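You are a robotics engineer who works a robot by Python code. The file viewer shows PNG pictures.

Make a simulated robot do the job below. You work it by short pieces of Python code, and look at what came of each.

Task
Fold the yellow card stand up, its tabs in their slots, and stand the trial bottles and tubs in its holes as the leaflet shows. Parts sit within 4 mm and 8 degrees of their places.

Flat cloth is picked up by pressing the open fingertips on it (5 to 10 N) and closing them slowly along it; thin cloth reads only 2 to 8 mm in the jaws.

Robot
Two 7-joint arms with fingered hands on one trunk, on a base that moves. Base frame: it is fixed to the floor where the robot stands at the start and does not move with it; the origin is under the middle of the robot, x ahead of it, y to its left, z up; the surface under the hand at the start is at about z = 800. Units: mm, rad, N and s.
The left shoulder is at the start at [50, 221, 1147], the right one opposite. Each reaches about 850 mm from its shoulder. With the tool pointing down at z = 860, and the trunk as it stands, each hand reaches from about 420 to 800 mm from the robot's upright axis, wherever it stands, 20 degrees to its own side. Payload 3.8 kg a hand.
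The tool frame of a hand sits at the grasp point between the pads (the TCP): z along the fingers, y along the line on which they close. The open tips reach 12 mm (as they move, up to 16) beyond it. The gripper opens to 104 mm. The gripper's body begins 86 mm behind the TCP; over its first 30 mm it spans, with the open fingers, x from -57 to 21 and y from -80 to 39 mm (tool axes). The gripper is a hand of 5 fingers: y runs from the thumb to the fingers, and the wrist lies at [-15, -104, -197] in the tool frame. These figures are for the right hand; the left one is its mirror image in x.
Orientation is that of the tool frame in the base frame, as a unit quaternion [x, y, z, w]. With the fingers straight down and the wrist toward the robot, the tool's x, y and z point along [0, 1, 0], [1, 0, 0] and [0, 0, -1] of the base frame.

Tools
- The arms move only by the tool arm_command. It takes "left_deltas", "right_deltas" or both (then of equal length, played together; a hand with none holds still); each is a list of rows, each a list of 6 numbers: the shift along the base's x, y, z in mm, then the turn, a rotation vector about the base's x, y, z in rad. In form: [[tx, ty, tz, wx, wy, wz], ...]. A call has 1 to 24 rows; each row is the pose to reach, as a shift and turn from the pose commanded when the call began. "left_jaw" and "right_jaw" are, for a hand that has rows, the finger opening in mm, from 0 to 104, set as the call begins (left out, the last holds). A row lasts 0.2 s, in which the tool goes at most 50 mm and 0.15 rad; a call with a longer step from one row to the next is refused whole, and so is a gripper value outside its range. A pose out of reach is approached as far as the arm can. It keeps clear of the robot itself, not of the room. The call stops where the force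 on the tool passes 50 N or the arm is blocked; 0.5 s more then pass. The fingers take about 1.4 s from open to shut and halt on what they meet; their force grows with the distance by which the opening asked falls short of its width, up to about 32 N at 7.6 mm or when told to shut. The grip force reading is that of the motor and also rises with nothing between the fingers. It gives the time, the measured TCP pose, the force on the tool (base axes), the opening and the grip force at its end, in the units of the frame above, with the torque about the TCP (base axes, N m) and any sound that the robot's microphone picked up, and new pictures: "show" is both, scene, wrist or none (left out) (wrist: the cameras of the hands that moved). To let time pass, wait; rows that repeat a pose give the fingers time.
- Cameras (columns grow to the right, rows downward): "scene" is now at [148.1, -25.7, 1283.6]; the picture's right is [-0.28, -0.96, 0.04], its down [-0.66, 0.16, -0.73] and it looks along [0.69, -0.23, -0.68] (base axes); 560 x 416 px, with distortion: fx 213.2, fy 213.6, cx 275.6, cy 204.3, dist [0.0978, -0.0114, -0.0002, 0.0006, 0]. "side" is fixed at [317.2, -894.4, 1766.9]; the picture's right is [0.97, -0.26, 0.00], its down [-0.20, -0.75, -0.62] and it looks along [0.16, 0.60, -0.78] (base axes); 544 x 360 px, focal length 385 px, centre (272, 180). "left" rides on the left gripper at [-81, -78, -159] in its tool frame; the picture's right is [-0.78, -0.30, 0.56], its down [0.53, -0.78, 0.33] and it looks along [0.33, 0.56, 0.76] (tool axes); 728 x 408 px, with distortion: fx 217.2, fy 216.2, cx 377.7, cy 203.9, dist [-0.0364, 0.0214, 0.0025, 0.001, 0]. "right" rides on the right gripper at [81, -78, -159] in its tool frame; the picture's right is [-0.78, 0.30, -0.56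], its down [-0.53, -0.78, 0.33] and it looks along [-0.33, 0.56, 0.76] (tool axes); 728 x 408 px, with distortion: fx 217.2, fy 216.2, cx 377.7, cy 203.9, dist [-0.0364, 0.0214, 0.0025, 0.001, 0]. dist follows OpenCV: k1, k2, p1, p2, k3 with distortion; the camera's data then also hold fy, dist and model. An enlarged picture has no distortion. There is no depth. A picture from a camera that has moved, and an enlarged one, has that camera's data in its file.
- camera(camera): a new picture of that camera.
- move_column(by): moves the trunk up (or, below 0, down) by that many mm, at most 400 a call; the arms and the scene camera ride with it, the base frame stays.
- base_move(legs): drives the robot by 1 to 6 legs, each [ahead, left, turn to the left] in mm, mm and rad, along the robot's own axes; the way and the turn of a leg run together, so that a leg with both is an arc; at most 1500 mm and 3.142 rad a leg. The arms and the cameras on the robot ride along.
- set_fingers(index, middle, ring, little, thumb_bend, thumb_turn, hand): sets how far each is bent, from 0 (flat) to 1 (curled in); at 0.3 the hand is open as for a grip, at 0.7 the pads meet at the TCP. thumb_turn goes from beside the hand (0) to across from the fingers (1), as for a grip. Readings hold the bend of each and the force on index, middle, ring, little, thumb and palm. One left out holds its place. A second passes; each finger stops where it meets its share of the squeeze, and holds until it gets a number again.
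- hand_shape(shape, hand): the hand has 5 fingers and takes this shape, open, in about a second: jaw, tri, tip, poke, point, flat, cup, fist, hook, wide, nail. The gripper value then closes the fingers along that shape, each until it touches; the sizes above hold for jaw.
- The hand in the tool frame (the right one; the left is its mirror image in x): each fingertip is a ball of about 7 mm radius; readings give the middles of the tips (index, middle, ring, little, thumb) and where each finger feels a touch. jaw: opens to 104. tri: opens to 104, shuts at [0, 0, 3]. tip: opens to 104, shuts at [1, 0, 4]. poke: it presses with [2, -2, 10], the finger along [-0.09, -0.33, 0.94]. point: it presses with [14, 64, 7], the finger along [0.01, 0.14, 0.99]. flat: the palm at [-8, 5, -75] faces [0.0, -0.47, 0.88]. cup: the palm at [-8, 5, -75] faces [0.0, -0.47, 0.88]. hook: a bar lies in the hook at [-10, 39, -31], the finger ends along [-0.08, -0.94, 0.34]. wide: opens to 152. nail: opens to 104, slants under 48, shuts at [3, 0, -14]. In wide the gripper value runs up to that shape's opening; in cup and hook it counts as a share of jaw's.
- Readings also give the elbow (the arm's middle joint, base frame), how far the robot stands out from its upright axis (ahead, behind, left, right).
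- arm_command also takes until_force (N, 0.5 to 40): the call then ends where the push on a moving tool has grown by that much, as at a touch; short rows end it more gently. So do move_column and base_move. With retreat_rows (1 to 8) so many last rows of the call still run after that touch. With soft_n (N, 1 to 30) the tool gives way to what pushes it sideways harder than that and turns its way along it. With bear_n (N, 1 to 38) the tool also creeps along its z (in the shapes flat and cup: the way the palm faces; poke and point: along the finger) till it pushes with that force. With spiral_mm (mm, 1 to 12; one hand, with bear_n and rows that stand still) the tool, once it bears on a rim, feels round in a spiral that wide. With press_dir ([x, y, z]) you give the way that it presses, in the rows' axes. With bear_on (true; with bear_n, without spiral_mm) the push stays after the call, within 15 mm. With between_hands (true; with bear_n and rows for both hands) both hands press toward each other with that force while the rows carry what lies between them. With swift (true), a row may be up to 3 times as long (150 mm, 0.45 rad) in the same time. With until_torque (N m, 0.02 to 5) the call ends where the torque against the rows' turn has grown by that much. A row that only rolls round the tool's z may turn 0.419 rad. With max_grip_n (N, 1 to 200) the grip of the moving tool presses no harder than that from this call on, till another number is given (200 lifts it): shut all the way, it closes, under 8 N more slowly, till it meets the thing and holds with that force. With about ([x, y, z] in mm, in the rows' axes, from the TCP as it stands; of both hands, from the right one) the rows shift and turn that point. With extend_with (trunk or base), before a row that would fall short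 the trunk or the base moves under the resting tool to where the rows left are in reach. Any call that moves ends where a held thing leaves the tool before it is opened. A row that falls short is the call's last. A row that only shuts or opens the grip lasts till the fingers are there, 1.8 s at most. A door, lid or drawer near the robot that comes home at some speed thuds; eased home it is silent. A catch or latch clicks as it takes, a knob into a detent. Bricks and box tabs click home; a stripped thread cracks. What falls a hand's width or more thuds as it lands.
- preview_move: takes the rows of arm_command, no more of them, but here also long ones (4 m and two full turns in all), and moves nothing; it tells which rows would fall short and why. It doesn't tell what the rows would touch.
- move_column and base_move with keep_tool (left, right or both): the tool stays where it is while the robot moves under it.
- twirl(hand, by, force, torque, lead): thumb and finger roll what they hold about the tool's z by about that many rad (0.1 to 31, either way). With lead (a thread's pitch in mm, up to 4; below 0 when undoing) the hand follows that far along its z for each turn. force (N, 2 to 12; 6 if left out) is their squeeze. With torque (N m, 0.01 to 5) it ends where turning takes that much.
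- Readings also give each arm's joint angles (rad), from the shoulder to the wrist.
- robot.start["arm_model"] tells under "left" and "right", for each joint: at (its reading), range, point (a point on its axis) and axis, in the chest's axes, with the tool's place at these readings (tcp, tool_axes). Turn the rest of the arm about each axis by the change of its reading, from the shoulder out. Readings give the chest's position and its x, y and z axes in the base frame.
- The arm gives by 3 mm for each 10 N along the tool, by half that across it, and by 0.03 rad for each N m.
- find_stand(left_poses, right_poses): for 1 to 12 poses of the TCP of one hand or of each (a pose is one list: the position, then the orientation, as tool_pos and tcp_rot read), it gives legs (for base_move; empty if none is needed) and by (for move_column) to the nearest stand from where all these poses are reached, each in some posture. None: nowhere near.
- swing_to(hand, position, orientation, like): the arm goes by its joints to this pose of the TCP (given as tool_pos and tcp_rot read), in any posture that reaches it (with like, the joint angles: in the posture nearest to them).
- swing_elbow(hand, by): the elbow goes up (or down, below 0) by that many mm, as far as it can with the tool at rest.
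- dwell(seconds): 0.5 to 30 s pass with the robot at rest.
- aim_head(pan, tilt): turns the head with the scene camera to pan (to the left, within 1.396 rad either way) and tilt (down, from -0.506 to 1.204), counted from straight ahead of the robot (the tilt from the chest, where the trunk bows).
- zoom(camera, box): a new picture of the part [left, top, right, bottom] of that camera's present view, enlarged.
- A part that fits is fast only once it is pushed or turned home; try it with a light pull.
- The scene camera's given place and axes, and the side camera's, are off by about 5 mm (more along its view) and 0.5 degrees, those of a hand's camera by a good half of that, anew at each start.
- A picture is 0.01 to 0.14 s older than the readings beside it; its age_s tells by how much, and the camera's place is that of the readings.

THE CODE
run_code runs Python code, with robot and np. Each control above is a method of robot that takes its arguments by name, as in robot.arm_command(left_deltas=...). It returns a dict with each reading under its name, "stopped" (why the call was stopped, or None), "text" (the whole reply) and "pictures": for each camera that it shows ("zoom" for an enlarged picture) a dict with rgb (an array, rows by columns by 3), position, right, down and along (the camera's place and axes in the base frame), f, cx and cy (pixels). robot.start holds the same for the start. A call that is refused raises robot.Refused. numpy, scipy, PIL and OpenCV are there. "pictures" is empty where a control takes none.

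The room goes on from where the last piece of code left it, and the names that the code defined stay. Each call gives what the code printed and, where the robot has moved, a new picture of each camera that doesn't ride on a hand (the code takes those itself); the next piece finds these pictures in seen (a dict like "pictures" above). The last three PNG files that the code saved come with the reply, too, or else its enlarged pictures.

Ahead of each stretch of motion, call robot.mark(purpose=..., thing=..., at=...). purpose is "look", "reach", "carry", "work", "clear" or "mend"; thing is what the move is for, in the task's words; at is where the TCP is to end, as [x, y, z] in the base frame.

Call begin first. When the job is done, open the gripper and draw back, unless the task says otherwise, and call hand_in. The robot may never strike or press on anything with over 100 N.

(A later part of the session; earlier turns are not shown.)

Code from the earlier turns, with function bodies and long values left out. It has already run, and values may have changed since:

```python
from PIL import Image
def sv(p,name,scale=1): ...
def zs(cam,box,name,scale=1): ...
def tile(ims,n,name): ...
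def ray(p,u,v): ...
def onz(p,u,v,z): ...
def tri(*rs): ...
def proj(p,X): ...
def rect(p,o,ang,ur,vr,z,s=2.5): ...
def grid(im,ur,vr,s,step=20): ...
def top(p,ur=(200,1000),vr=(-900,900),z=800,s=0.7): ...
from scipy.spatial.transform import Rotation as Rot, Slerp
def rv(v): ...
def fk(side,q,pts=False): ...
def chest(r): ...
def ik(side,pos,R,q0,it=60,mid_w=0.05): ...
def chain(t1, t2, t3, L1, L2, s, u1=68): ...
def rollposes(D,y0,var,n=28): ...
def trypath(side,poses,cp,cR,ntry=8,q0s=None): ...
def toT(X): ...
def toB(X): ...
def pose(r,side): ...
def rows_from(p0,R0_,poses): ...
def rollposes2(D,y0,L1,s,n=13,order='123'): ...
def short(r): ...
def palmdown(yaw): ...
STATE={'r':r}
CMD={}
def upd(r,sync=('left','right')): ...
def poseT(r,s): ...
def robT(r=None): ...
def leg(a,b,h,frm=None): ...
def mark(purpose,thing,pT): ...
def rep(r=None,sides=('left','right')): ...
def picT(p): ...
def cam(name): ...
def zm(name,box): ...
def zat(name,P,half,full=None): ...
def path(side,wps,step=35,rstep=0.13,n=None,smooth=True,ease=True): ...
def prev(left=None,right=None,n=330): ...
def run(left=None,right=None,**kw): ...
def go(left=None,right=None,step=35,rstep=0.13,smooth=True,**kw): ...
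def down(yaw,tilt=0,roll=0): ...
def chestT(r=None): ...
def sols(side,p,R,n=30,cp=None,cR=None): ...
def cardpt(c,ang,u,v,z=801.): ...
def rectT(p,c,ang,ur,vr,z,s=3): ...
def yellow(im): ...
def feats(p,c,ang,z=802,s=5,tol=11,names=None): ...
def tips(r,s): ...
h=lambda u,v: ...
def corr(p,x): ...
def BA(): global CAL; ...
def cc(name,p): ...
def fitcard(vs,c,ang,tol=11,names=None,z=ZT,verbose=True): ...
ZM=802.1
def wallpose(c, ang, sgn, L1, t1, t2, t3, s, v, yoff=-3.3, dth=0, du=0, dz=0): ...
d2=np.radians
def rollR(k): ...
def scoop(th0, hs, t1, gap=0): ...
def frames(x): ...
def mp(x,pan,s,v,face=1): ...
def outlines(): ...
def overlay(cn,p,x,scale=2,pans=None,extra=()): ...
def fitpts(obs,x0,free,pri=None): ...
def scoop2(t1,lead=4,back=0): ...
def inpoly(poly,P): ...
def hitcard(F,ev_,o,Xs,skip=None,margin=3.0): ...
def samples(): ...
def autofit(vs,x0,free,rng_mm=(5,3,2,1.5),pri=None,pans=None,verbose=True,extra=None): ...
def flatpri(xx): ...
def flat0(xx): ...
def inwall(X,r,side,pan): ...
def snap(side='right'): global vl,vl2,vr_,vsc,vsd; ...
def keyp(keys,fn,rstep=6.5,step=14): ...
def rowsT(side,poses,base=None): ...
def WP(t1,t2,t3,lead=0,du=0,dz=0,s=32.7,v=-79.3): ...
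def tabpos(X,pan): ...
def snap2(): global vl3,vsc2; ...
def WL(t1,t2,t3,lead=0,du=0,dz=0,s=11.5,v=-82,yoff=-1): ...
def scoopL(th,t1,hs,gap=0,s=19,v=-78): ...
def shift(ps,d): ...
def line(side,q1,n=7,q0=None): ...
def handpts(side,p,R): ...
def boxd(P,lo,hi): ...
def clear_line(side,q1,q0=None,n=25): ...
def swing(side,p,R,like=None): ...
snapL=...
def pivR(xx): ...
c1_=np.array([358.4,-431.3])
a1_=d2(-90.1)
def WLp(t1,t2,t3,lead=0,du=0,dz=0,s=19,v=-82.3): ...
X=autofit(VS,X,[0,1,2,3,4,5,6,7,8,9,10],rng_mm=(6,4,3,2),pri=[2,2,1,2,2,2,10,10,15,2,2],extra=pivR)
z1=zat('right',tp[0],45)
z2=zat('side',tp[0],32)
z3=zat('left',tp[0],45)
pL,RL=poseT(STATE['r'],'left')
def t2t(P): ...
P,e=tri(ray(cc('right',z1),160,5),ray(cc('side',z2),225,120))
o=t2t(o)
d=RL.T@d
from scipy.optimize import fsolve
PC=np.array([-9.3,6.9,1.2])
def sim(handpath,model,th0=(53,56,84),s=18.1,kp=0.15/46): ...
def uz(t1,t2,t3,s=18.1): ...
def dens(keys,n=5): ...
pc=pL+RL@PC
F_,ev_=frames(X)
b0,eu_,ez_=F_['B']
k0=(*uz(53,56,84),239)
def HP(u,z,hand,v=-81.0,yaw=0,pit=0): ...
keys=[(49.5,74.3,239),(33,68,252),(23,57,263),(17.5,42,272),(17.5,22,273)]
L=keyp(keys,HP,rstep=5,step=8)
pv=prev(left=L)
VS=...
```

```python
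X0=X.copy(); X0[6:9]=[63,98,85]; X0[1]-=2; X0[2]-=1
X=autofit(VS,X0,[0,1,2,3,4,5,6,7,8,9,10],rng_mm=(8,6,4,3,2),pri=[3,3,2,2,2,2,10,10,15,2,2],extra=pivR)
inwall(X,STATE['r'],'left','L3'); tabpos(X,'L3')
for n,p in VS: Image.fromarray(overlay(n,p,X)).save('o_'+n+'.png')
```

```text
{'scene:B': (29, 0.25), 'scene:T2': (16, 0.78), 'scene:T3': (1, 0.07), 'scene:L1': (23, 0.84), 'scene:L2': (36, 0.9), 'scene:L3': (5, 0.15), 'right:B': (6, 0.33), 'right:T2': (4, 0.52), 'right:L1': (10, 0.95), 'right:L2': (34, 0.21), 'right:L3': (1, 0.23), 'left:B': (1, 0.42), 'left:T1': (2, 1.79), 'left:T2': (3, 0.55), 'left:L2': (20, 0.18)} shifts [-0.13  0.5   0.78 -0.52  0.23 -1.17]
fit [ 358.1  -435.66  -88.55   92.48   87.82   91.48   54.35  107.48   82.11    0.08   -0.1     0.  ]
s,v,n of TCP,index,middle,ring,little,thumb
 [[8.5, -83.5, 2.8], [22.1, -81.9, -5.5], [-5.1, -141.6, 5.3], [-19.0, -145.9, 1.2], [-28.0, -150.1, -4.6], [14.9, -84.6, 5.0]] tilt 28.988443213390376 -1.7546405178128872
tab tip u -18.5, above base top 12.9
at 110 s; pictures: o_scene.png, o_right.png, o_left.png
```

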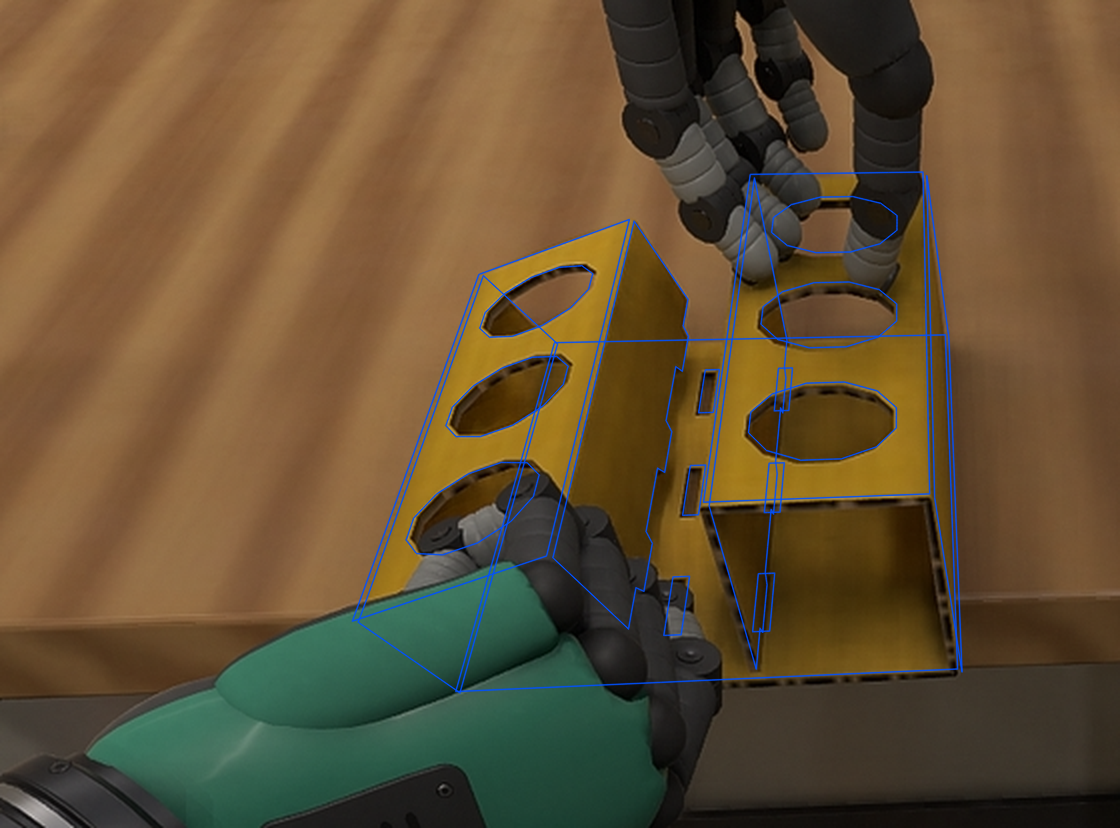

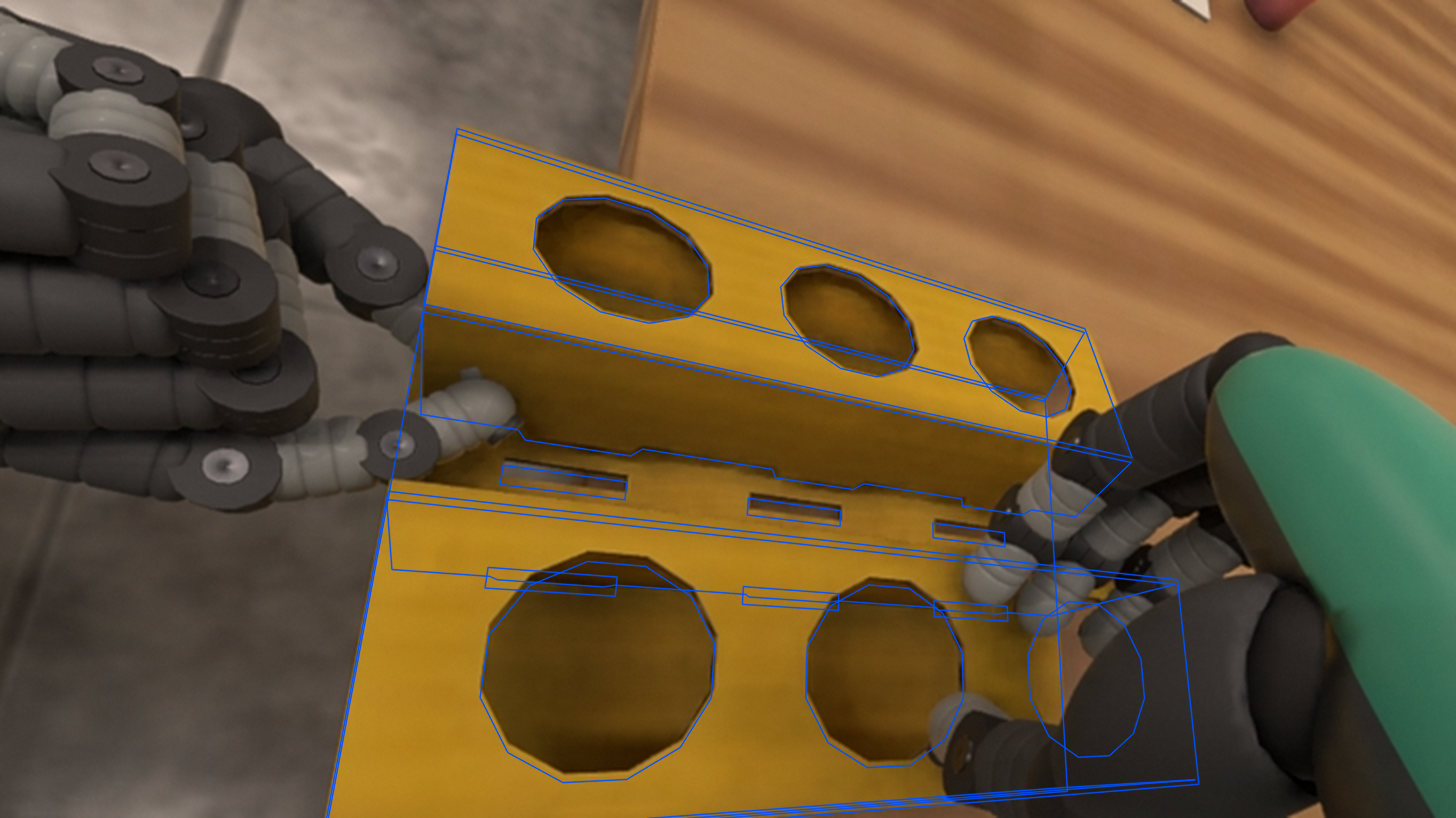

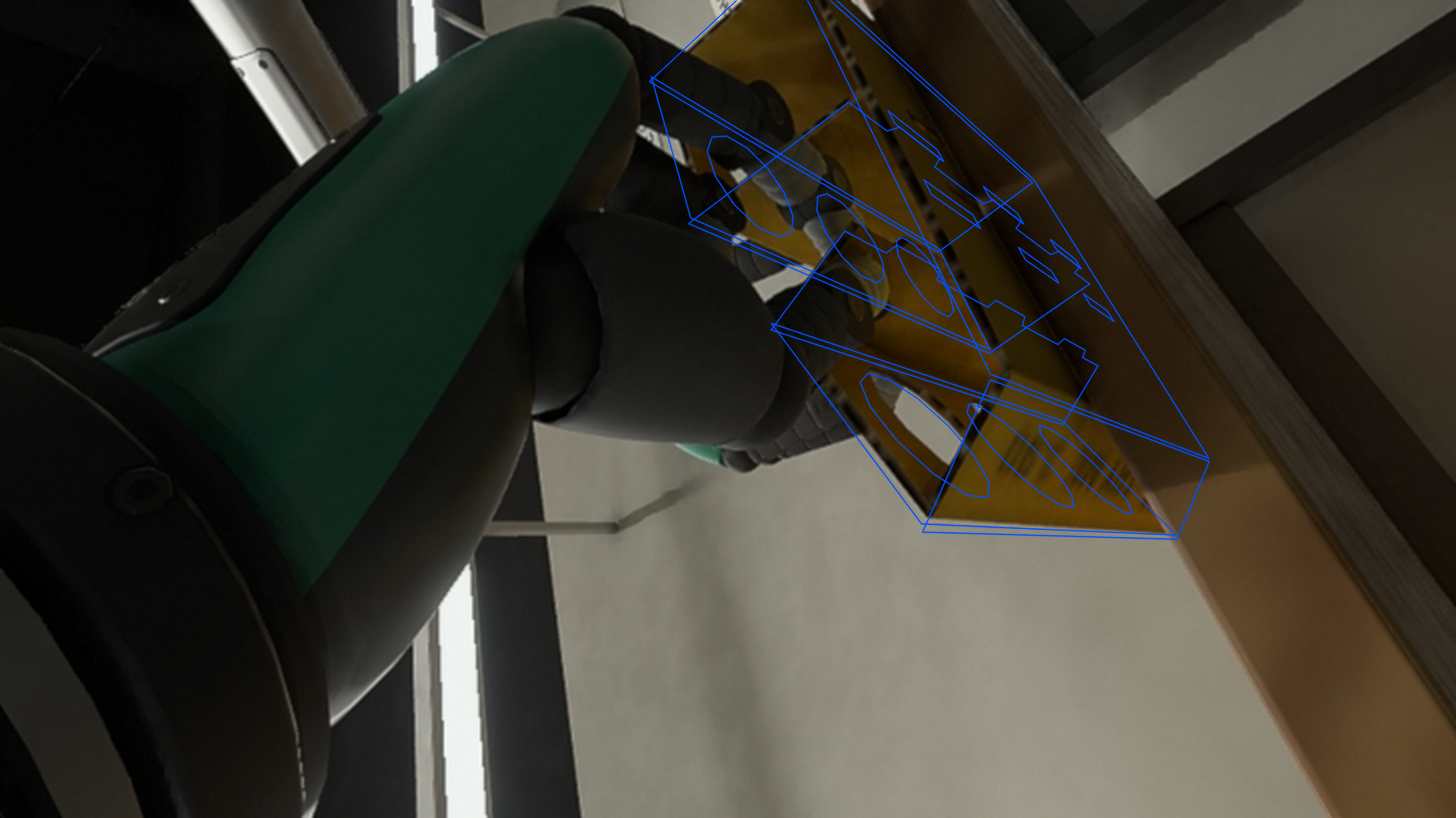

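```python
F_,ev_=frames(X); b0,eu_,ez_=F_['B']
Pm=b0-14*eu_+8*ez_
z1=zat('right',Pm-25*ev_,62); z2=zat('scene',Pm,36); z3=zat('left',Pm-95*ev_+10*ez_,90)
```

```text
at 110 s; pictures: 503_zoom.png, 505_zoom.png, 507_zoom.png
```

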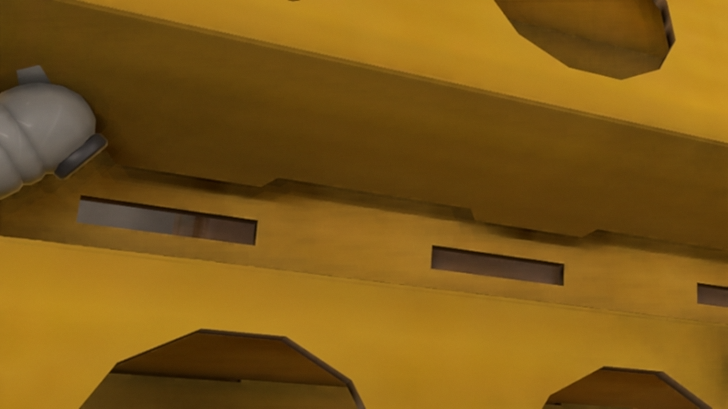

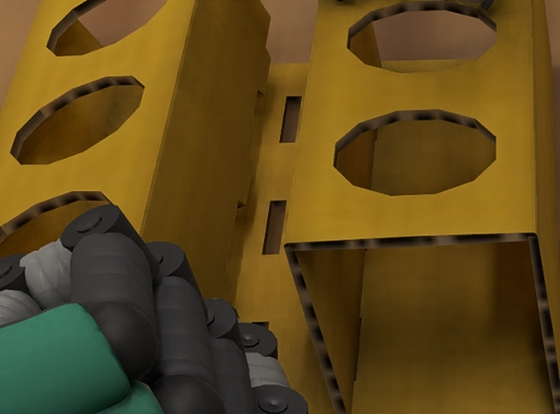

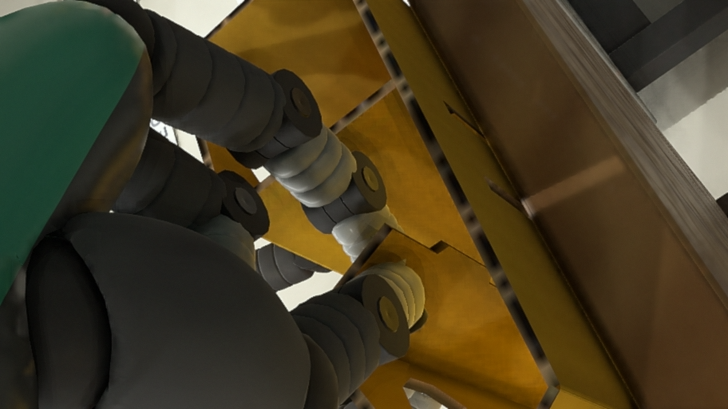

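```python
def cu(P): return np.array([(P-b0)@eu_,(P-b0)@ev_,(P-b0)@ez_])
q1,q2,q3=cc('right',z1),cc('scene',z2),cc('left',z3)
for nm,a,b in [('tab2 near',(476,221),(247,205)),('slot2 low',(433,246),(262,254)),('slot2 tall',(431,268),(279,254)),('slot2 far low',(564,265),(270,201)),('slot2 far tall',(563,285),(287,200))]:
    P,e=tri(ray(q1,*a),ray(q2,*b)); print(nm,cu(P),np.round(e,2))
# left camera: points in the near edge plane v=-95
for nm,a in [('wall shoulder',(388,228)),('tall wall foot',(398,80)),('crease4',(554,388))]:
    o,d=ray(q3,*a); t=(-95-(o-b0)@ev_)/(d@ev_); print(nm,cu(o+t*d))
```

```text
tab2 near [-17.91  -9.46  13.34] [0.68 0.68]
slot2 low [-16.32 -12.6   -0.44] [0.48 0.48]
slot2 tall [-11.73 -12.74  -0.51] [0.6 0.6]
slot2 far low [-16.5   15.81  -1.15] [0.33 0.33]
slot2 far tall [-11.75  15.44  -0.7 ] [0.59 0.59]
wall shoulder [-23.46 -95.    11.98]
tall wall foot [  6.93 -95.    -4.16]
crease4 [-69.37 -95.    -4.29]
at 110 s; pictures: none, as the robot has not moved
```

```python
keys=[(17.5,22,273),(12.5,16,273),(11,12,273)]
L=keyp(keys,HP,rstep=5,step=4)
pv=prev(left=L); print(len(L),pv)
if pv=='ok':
    mark('work','low tier tabs into their slots',L[-1][0])
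    r=run(left=L,until_force=6); rep(r); print(r['left_fingertips'],r['left_bend'],r['left_touch'],r.get('right_still pressing with'))
    z1=zat('right',Pm-25*ev_,62); z2=zat('scene',Pm,36); z3=zat('left',Pm-95*ev_+10*ez_,90)
```

```text
4 ok
t 111.6 stopped None robT [-334.1  -515.68    0.01] chest [-404.5, -410.3, 979.7] [ 0.89 -0.28 -0.37]
  left pT [ 275.19 -412.34  824.2 ] z [ 1. -0.  0.] y [-0.   -1.   -0.05] F [-5.69  3.93  0.7 ] M [-0.14  0.01 -0.08] w 0.0 g 23.6 ff [21.8, 0.1, 0.0, 0.0, 25.8, 0.0] 
    q [1.429, 1.168, -1.412, 2.246, -0.565, -0.433, 0.194] elbow [-98.62 -35.93 898.  ]
  right pT [ 379.9  -470.22  872.4 ] z [ 0.03 -0.06 -1.  ] y [ 0.42  0.91 -0.04] F [ 2.13 -2.04 15.5 ] M [ 0.28  0.02 -0.07] w 22.3 g 0.0 ff [14.9, 0.0, 0.0, 0.0, 0.0, 0.0] 
    q [1.902, 0.024, -0.927, 0.749, 1.288, -1.396, -0.52] elbow [  78.63 -714.79  964.2 ]
[[-7.9, 13.8, 2.0], [10.8, -7.0, -58.3], [24.9, -10.1, -62.7], [35.6, -9.2, -66.9], [-6.7, 1.2, -1.1]] [0.67, 1.0, 1.0, 1.0, 0.73, 0.99] [[-9.7, 11.0, 2.1], None, None, None, [-4.7, 5.2, -0.8]] 15
at 112 s; pictures: scene, side, 511_zoom.png, 513_zoom.png, 515_zoom.png
```

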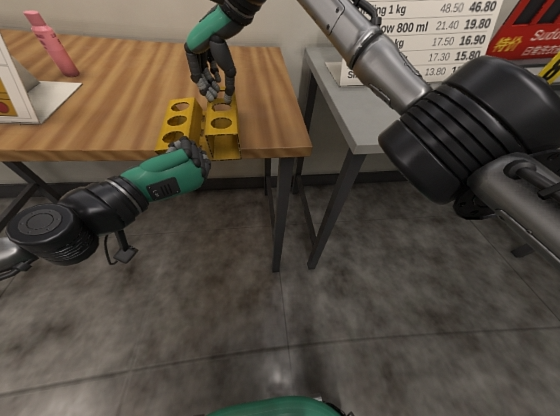

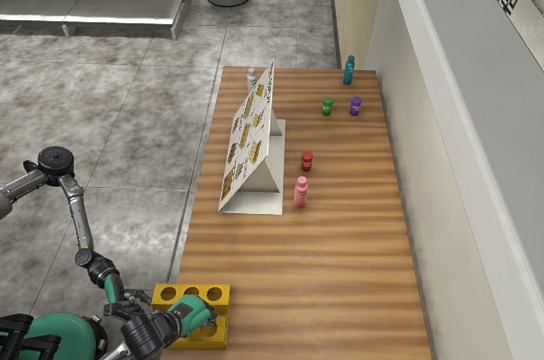

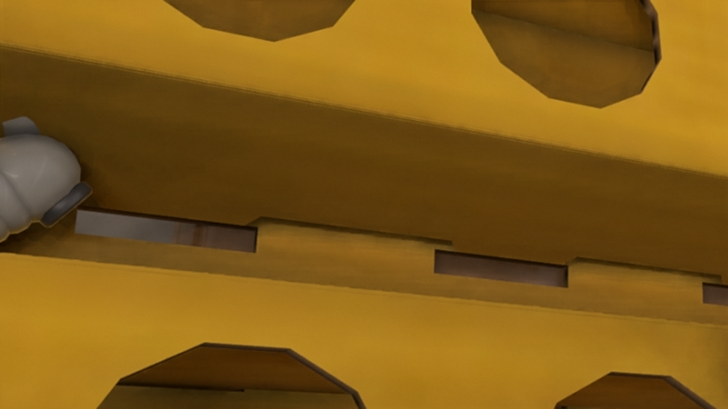

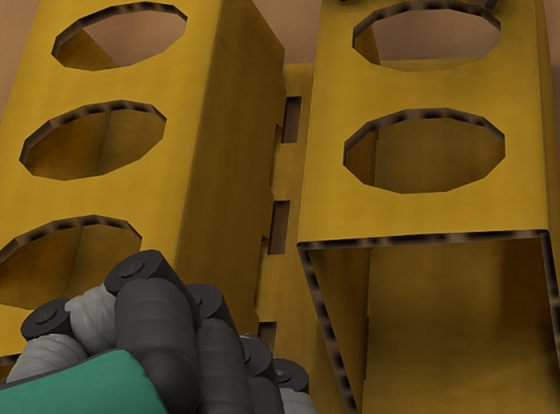

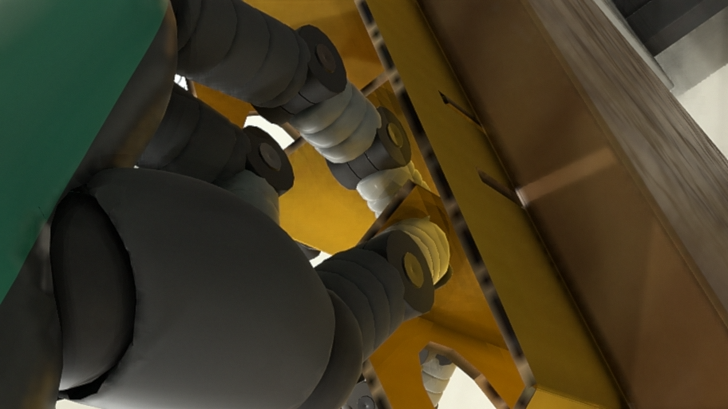

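```python
VS=snapL()
X0=X.copy(); X0[6:9]=[58,116,70]; X0[1]-=1; X0[2]+=0.5
X=autofit(VS[:2],X0,[0,1,2,3,4,5,6,7,8,9,10],rng_mm=(6,4,3,2),pri=[3,3,2,2,2,2,10,10,15,2,2],extra=pivR)
inwall(X,STATE['r'],'left','L3'); tabpos(X,'L3')
F_,ev_=frames(X); b0,eu_,ez_=F_['B']
for n,p in VS[:2]: Image.fromarray(overlay(n,p,X)).save('o_'+n+'.png')
q1,q2,q3=cc('right',z1),cc('scene',z2),cc('left',z3)
for nm,a,b in [('tab2 near',(452,252),(269,254)),('slot2 tall',(434,273),(284,253)),('slot2 far tall',(566,287),(291,201))]:
    P,e=tri(ray(q1,*a),ray(q2,*b)); print(nm,cu(P),np.round(e,2))
for nm,a in [('wall shoulder',(411,183)),('tall wall foot',(395,72)),('crease4',(531,386))]:
    o,d=ray(q3,*a); t=(-95-(o-b0)@ev_)/(d@ev_); print(nm,cu(o+t*d))
Image.fromarray(overlay('right',z1,X)).save('o_z1.png')
```

```text
{'scene:B': (28, 0.22), 'scene:T2': (14, 1.01), 'scene:L1': (25, 0.66), 'scene:L2': (33, 0.85), 'scene:L3': (7, 0.75), 'right:B': (9, 0.29), 'right:T2': (2, 0.27), 'right:L1': (16, 0.79), 'right:L2': (35, 0.29), 'right:L3': (7, 0.16)} shifts [ 0.36  0.7   1.03 -0.46]
fit [ 358.75 -435.91  -87.62   91.94   87.13   91.17   54.52  118.59   68.69    0.26   -0.23    0.  ]
s,v,n of TCP,index,middle,ring,little,thumb
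 [[9.5, -82.5, 2.2], [23.4, -81.1, -5.6], [-4.6, -140.5, 5.0], [-18.3, -144.8, 0.5], [-27.1, -149.0, -5.6], [15.9, -83.6, 4.7]] tilt 30.97952917471897 -2.5309532459440196
tab tip u -15.0, above base top 2.7
tab2 near [-16.58  -7.73  -3.86] [0.79 0.79]
slot2 tall [-11.27 -12.24  -0.89] [0.59 0.59]
slot2 far tall [-11.36  15.85  -1.56] [0.79 0.79]
wall shoulder [-19.47 -95.     3.07]
tall wall foot [  7.6  -95.    -3.67]
crease4 [-68.22 -95.    -3.05]
at 112 s; pictures: o_scene.png, o_right.png, o_z1.png
```

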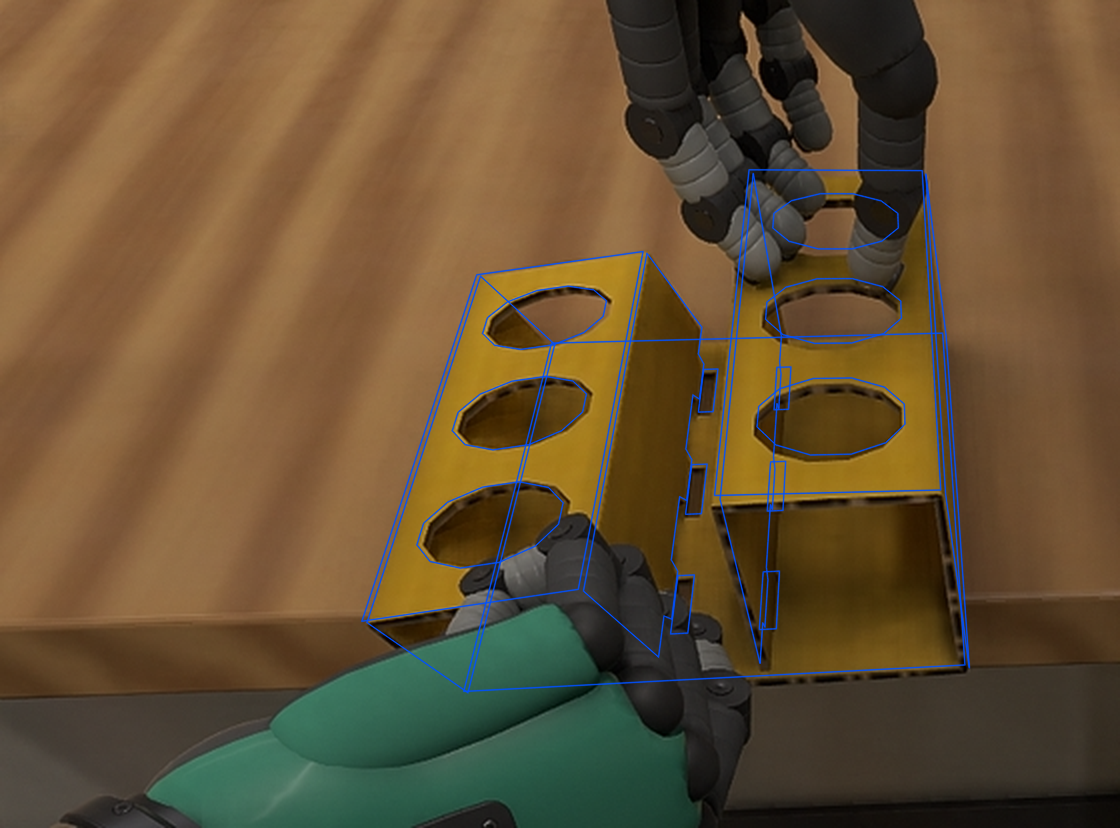

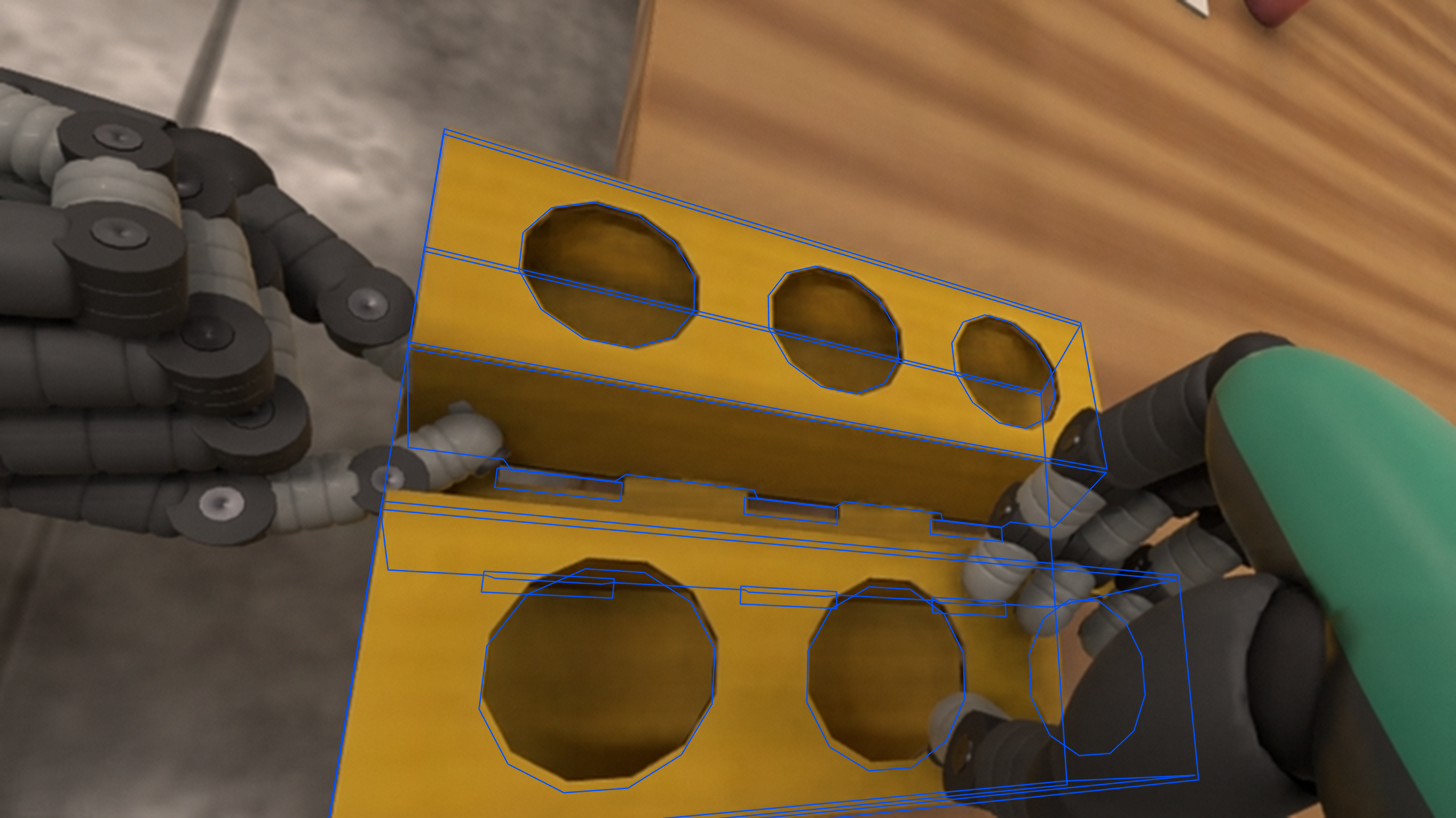

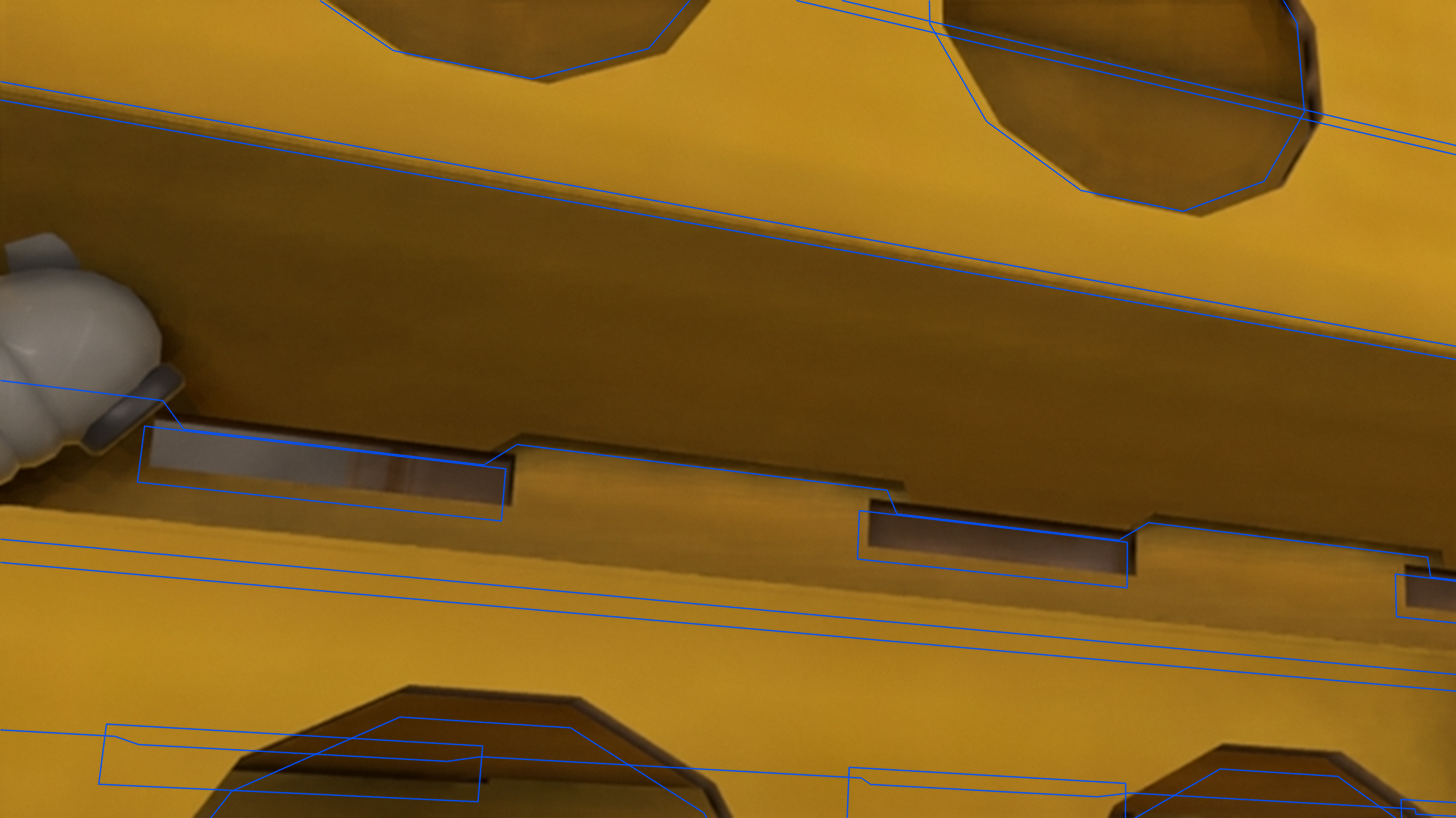

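```python
r=robot.dwell(seconds=0.5); STATE['r']=r; rep(r); print(toT(r['left_mean force']),toT(r['right_mean force']),r['left_touch'],r['right_touch'],r['left_fingertips'])
```

```text
t 112.1 stopped None robT [-334.16 -515.81    0.01] chest [-404.6, -410.4, 979.7] [ 0.89 -0.28 -0.37]
  left pT [ 275.19 -412.66  824.2 ] z [ 1. -0.  0.] y [-0.   -1.   -0.05] F [-4.78  3.7   0.3 ] M [-0.11 -0.01 -0.05] w 0.0 g 23.3 ff [21.9, 0.0, 0.0, 0.0, 25.5, 0.0] 
    q [1.429, 1.168, -1.412, 2.246, -0.565, -0.433, 0.194] elbow [-98.62 -35.93 898.  ]
  right pT [ 379.52 -470.34  872.4 ] z [ 0.03 -0.06 -1.  ] y [ 0.42  0.91 -0.04] F [ 0.36 -2.09 15.4 ] M [ 0.27  0.   -0.02] w 22.7 g 0.0 ff [14.8, 0.0, 0.1, 0.0, 0.0, 0.0] 
    q [1.902, 0.024, -0.927, 0.749, 1.29, -1.396, -0.52] elbow [  78.63 -714.79  964.2 ]
[-5.39  3.85  0.38] [ 1.05 -2.33 15.1 ] [[-9.8, 10.6, 2.3], None, None, None, [-5.4, 4.8, -1.6]] [[8.8, 18.1, 11.3], None, None, None, None] [[-7.9, 13.8, 2.0], [10.8, -7.0, -58.3], [24.9, -10.1, -62.7], [35.6, -9.2, -66.9], [-6.7, 1.2, -1.1]]
at 112 s; pictures: scene, side
```

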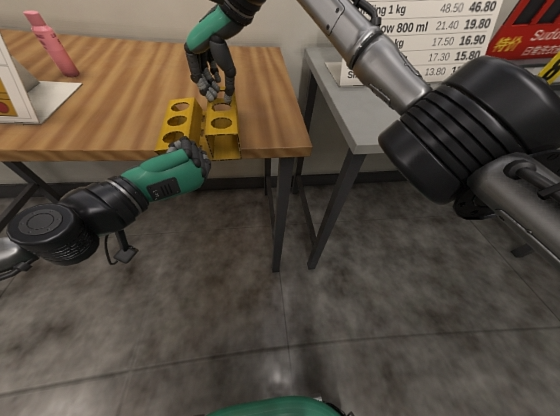

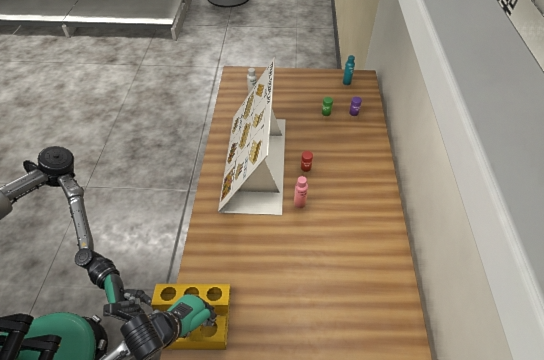

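```python
for s in ('right','left'):
    print(s); 
    for P in tips(STATE['r'],s): print(cu(P).round(1))
print(CMD['right'][0],CMD['left'][0])
z1=zat('right',tips(STATE['r'],'right')[0],70); z2=zat('scene',tips(STATE['r'],'right')[0],30)
```

```text
right
[17.1 22.2 65.3]
[24.4 37.2 65.6]
[30.2 53.5 71.2]
[35.3 65.  83.9]
[52.2 10.4 68.7]
left
[-13.3 -81.1  13.2]
[ -35.8 -140.5   32.8]
[ -38.4 -144.8   47.1]
[ -37.2 -149.    57.7]
[-26.  -83.7  15. ]
[ 380.19 -468.86  871.7 ] [ 276.23 -413.75  823.75]
at 112 s; pictures: 524_zoom.png, 526_zoom.png
```

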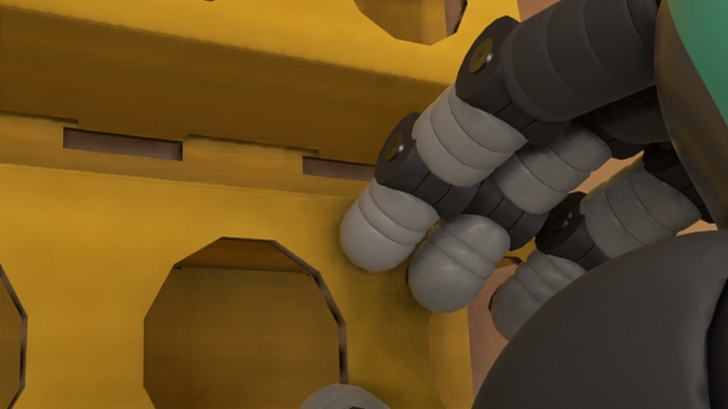

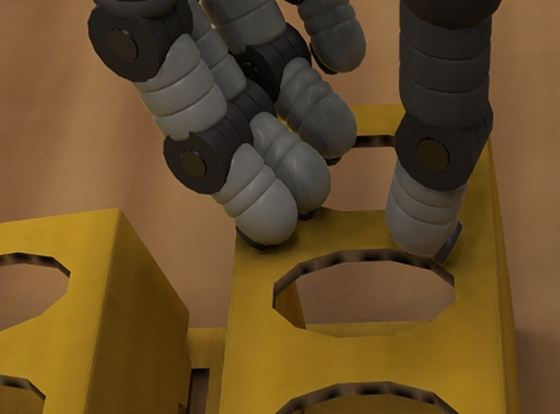

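```python
mark('work','hold the card stand down',CMD['right'][0])
r=robot.arm_command(right_deltas=[[0]*6]*4,bear_n=24,bear_on=True,press_dir=[0,0,-1]); upd(r,('right',)); rep(r); print(r.get('right_still pressing with'))
keys=[(11,12,273,-81,0,0),(8,10.2,268,-82,1,5),(6.5,7,266,-82,2,9),(6.5,5,266,-82,2,9)]
L=keyp(keys,HP,rstep=2.5,step=2)
pv=prev(left=L); print(len(L),pv)
if pv=='ok':
    mark('work','low tier tabs into their slots',L[-1][0])
    r=run(left=L,until_force=9); rep(r); print(r['left_fingertips'],r['left_bend'],r['left_touch'],r.get('right_still pressing with'))
    z1=zat('right',Pm-25*ev_,62); z2=zat('scene',Pm,36); z3=zat('left',Pm-95*ev_+10*ez_,90)
```

```text
t 113.1 stopped None robT [-334.07 -515.78    0.01] chest [-404.4, -411.9, 980.0] [ 0.89 -0.28 -0.37]
  left pT [ 275.12 -412.79  824.3 ] z [ 1. -0.  0.] y [-0.   -1.   -0.05] F [-4.84  4.21  0.3 ] M [-0.09  0.03 -0.06] w 0.0 g 23.2 ff [21.9, 0.0, 0.0, 0.1, 25.5, 0.1] 
    q [1.428, 1.166, -1.412, 2.244, -0.567, -0.433, 0.195] elbow [-98.62 -35.93 898.  ]
  right pT [ 379.9  -470.22  871.9 ] z [ 0.04 -0.05 -1.  ] y [ 0.42  0.91 -0.03] F [ 4.84 -3.58 22.9 ] M [ 0.43 -0.01 -0.11] w 22.9 g 0.1 ff [24.0, 0.0, 0.1, 0.1, 0.1, 0.0] 
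    q [1.89, 0.035, -0.925, 0.773, 1.285, -1.386, -0.51] elbow [  76.56 -720.72  962.3 ]
24
6 ok
t 114.6 stopped None robT [-334.07 -515.78    0.01] chest [-405.2, -411.7, 981.4] [ 0.89 -0.28 -0.37]
  left pT [ 275.26 -415.16  819.1 ] z [ 0.99  0.03 -0.15] y [ 0.04 -1.    0.06] F [-3.43  6.35  2.5 ] M [-0.15 -0.05 -0.06] w 0.0 g 22.9 ff [20.8, 0.0, 0.1, 0.1, 25.5, 0.1] 
    q [1.485, 1.147, -1.447, 2.25, -0.382, -0.485, 0.236] elbow [-91.68 -38.2  903.7 ]
  right pT [ 379.61 -470.63  872.6 ] z [ 0.04 -0.05 -1.  ] y [ 0.42  0.91 -0.03] F [ 3.31 -5.65 25.6 ] M [ 0.41 -0.03 -0.04] w 22.2 g 0.1 ff [24.5, 0.1, 0.0, 0.0, 0.1, 0.0] 
    q [1.885, 0.035, -0.925, 0.771, 1.285, -1.382, -0.513] elbow [  75.46 -720.55  966.4 ]
   heard click, click, click
[[-7.9, 13.8, 2.0], [10.8, -7.0, -58.3], [24.9, -10.1, -62.7], [35.6, -9.2, -66.9], [-5.8, 1.0, -1.2]] [0.67, 1.0, 1.0, 1.0, 0.72, 1.0] [[-9.0, 10.2, 1.8], None, None, None, [-5.3, 5.4, -1.5]] 24
at 115 s; pictures: scene, side, 531_zoom.png, 533_zoom.png, 535_zoom.png
```

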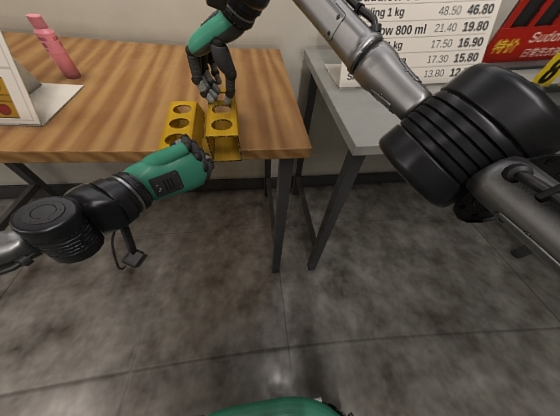

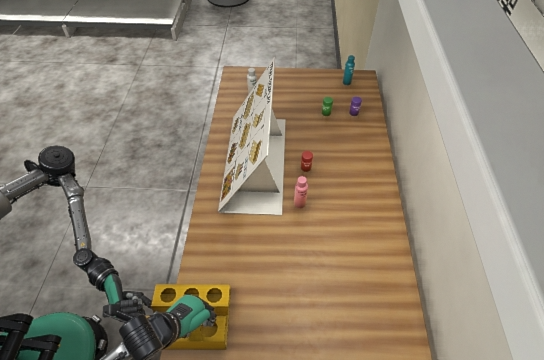

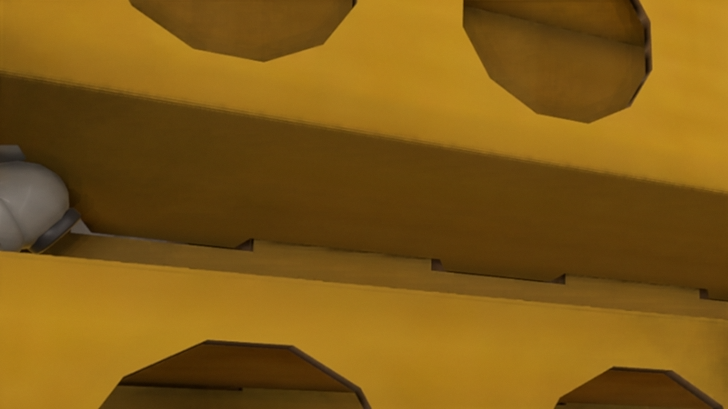

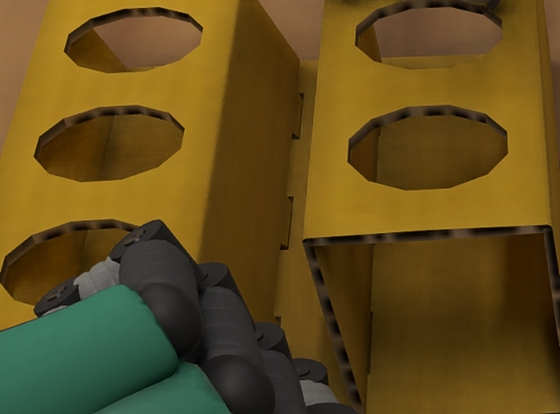

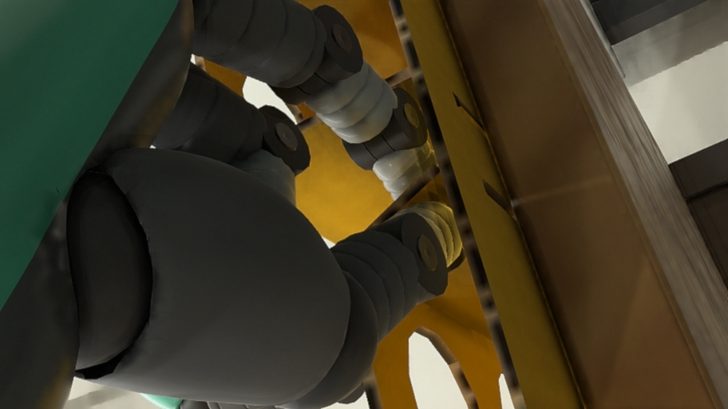

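```python
VS=snapL()
X0=X.copy(); X0[6:9]=[60,119,64]; X0[1]-=1; X0[2]+=0.5
X=autofit(VS[:2],X0,[0,1,2,3,4,5,6,7,8,9,10],rng_mm=(6,4,3,2),pri=[3,3,2,2,2,2,10,10,15,2,2],extra=pivR)
inwall(X,STATE['r'],'left','L3'); tabpos(X,'L3')
F_,ev_=frames(X); b0,eu_,ez_=F_['B']
for n,p in VS: Image.fromarray(overlay(n,p,X)).save('o_'+n+'.png')
for P in tips(STATE['r'],'left'): print(cu(P).round(1))
```

```text
{'scene:B': (24, 0.31), 'scene:T2': (14, 0.78), 'scene:L1': (23, 0.65), 'scene:L2': (32, 0.79), 'scene:L3': (3, 0.27), 'right:B': (8, 0.21), 'right:T2': (5, 0.54), 'right:L1': (16, 0.99), 'right:L2': (33, 0.21), 'right:L3': (3, 0.21)} shifts [ 0.32  0.42  0.59 -0.68]
fit [ 358.24 -436.06  -87.63   92.28   86.57   91.06   59.09  119.2    63.93    0.07   -0.06    0.  ]
s,v,n of TCP,index,middle,ring,little,thumb
 [[10.7, -82.0, 2.3], [23.7, -81.2, -7.0], [-9.9, -138.1, 0.8], [-24.5, -140.3, -2.3], [-34.4, -142.9, -7.6], [16.1, -84.1, 3.7]] tilt 23.997941031016076 0.012916794543212784
tab tip u -12.8, above base top -1.2
[-10.  -81.2   9.7]
[ -32.6 -138.1   35.8]
[ -36.6 -140.3   50.1]
[ -36.5 -142.9   61.4]
[-23.  -84.1  11.4]
at 115 s; pictures: o_scene.png, o_right.png, o_left.png
```

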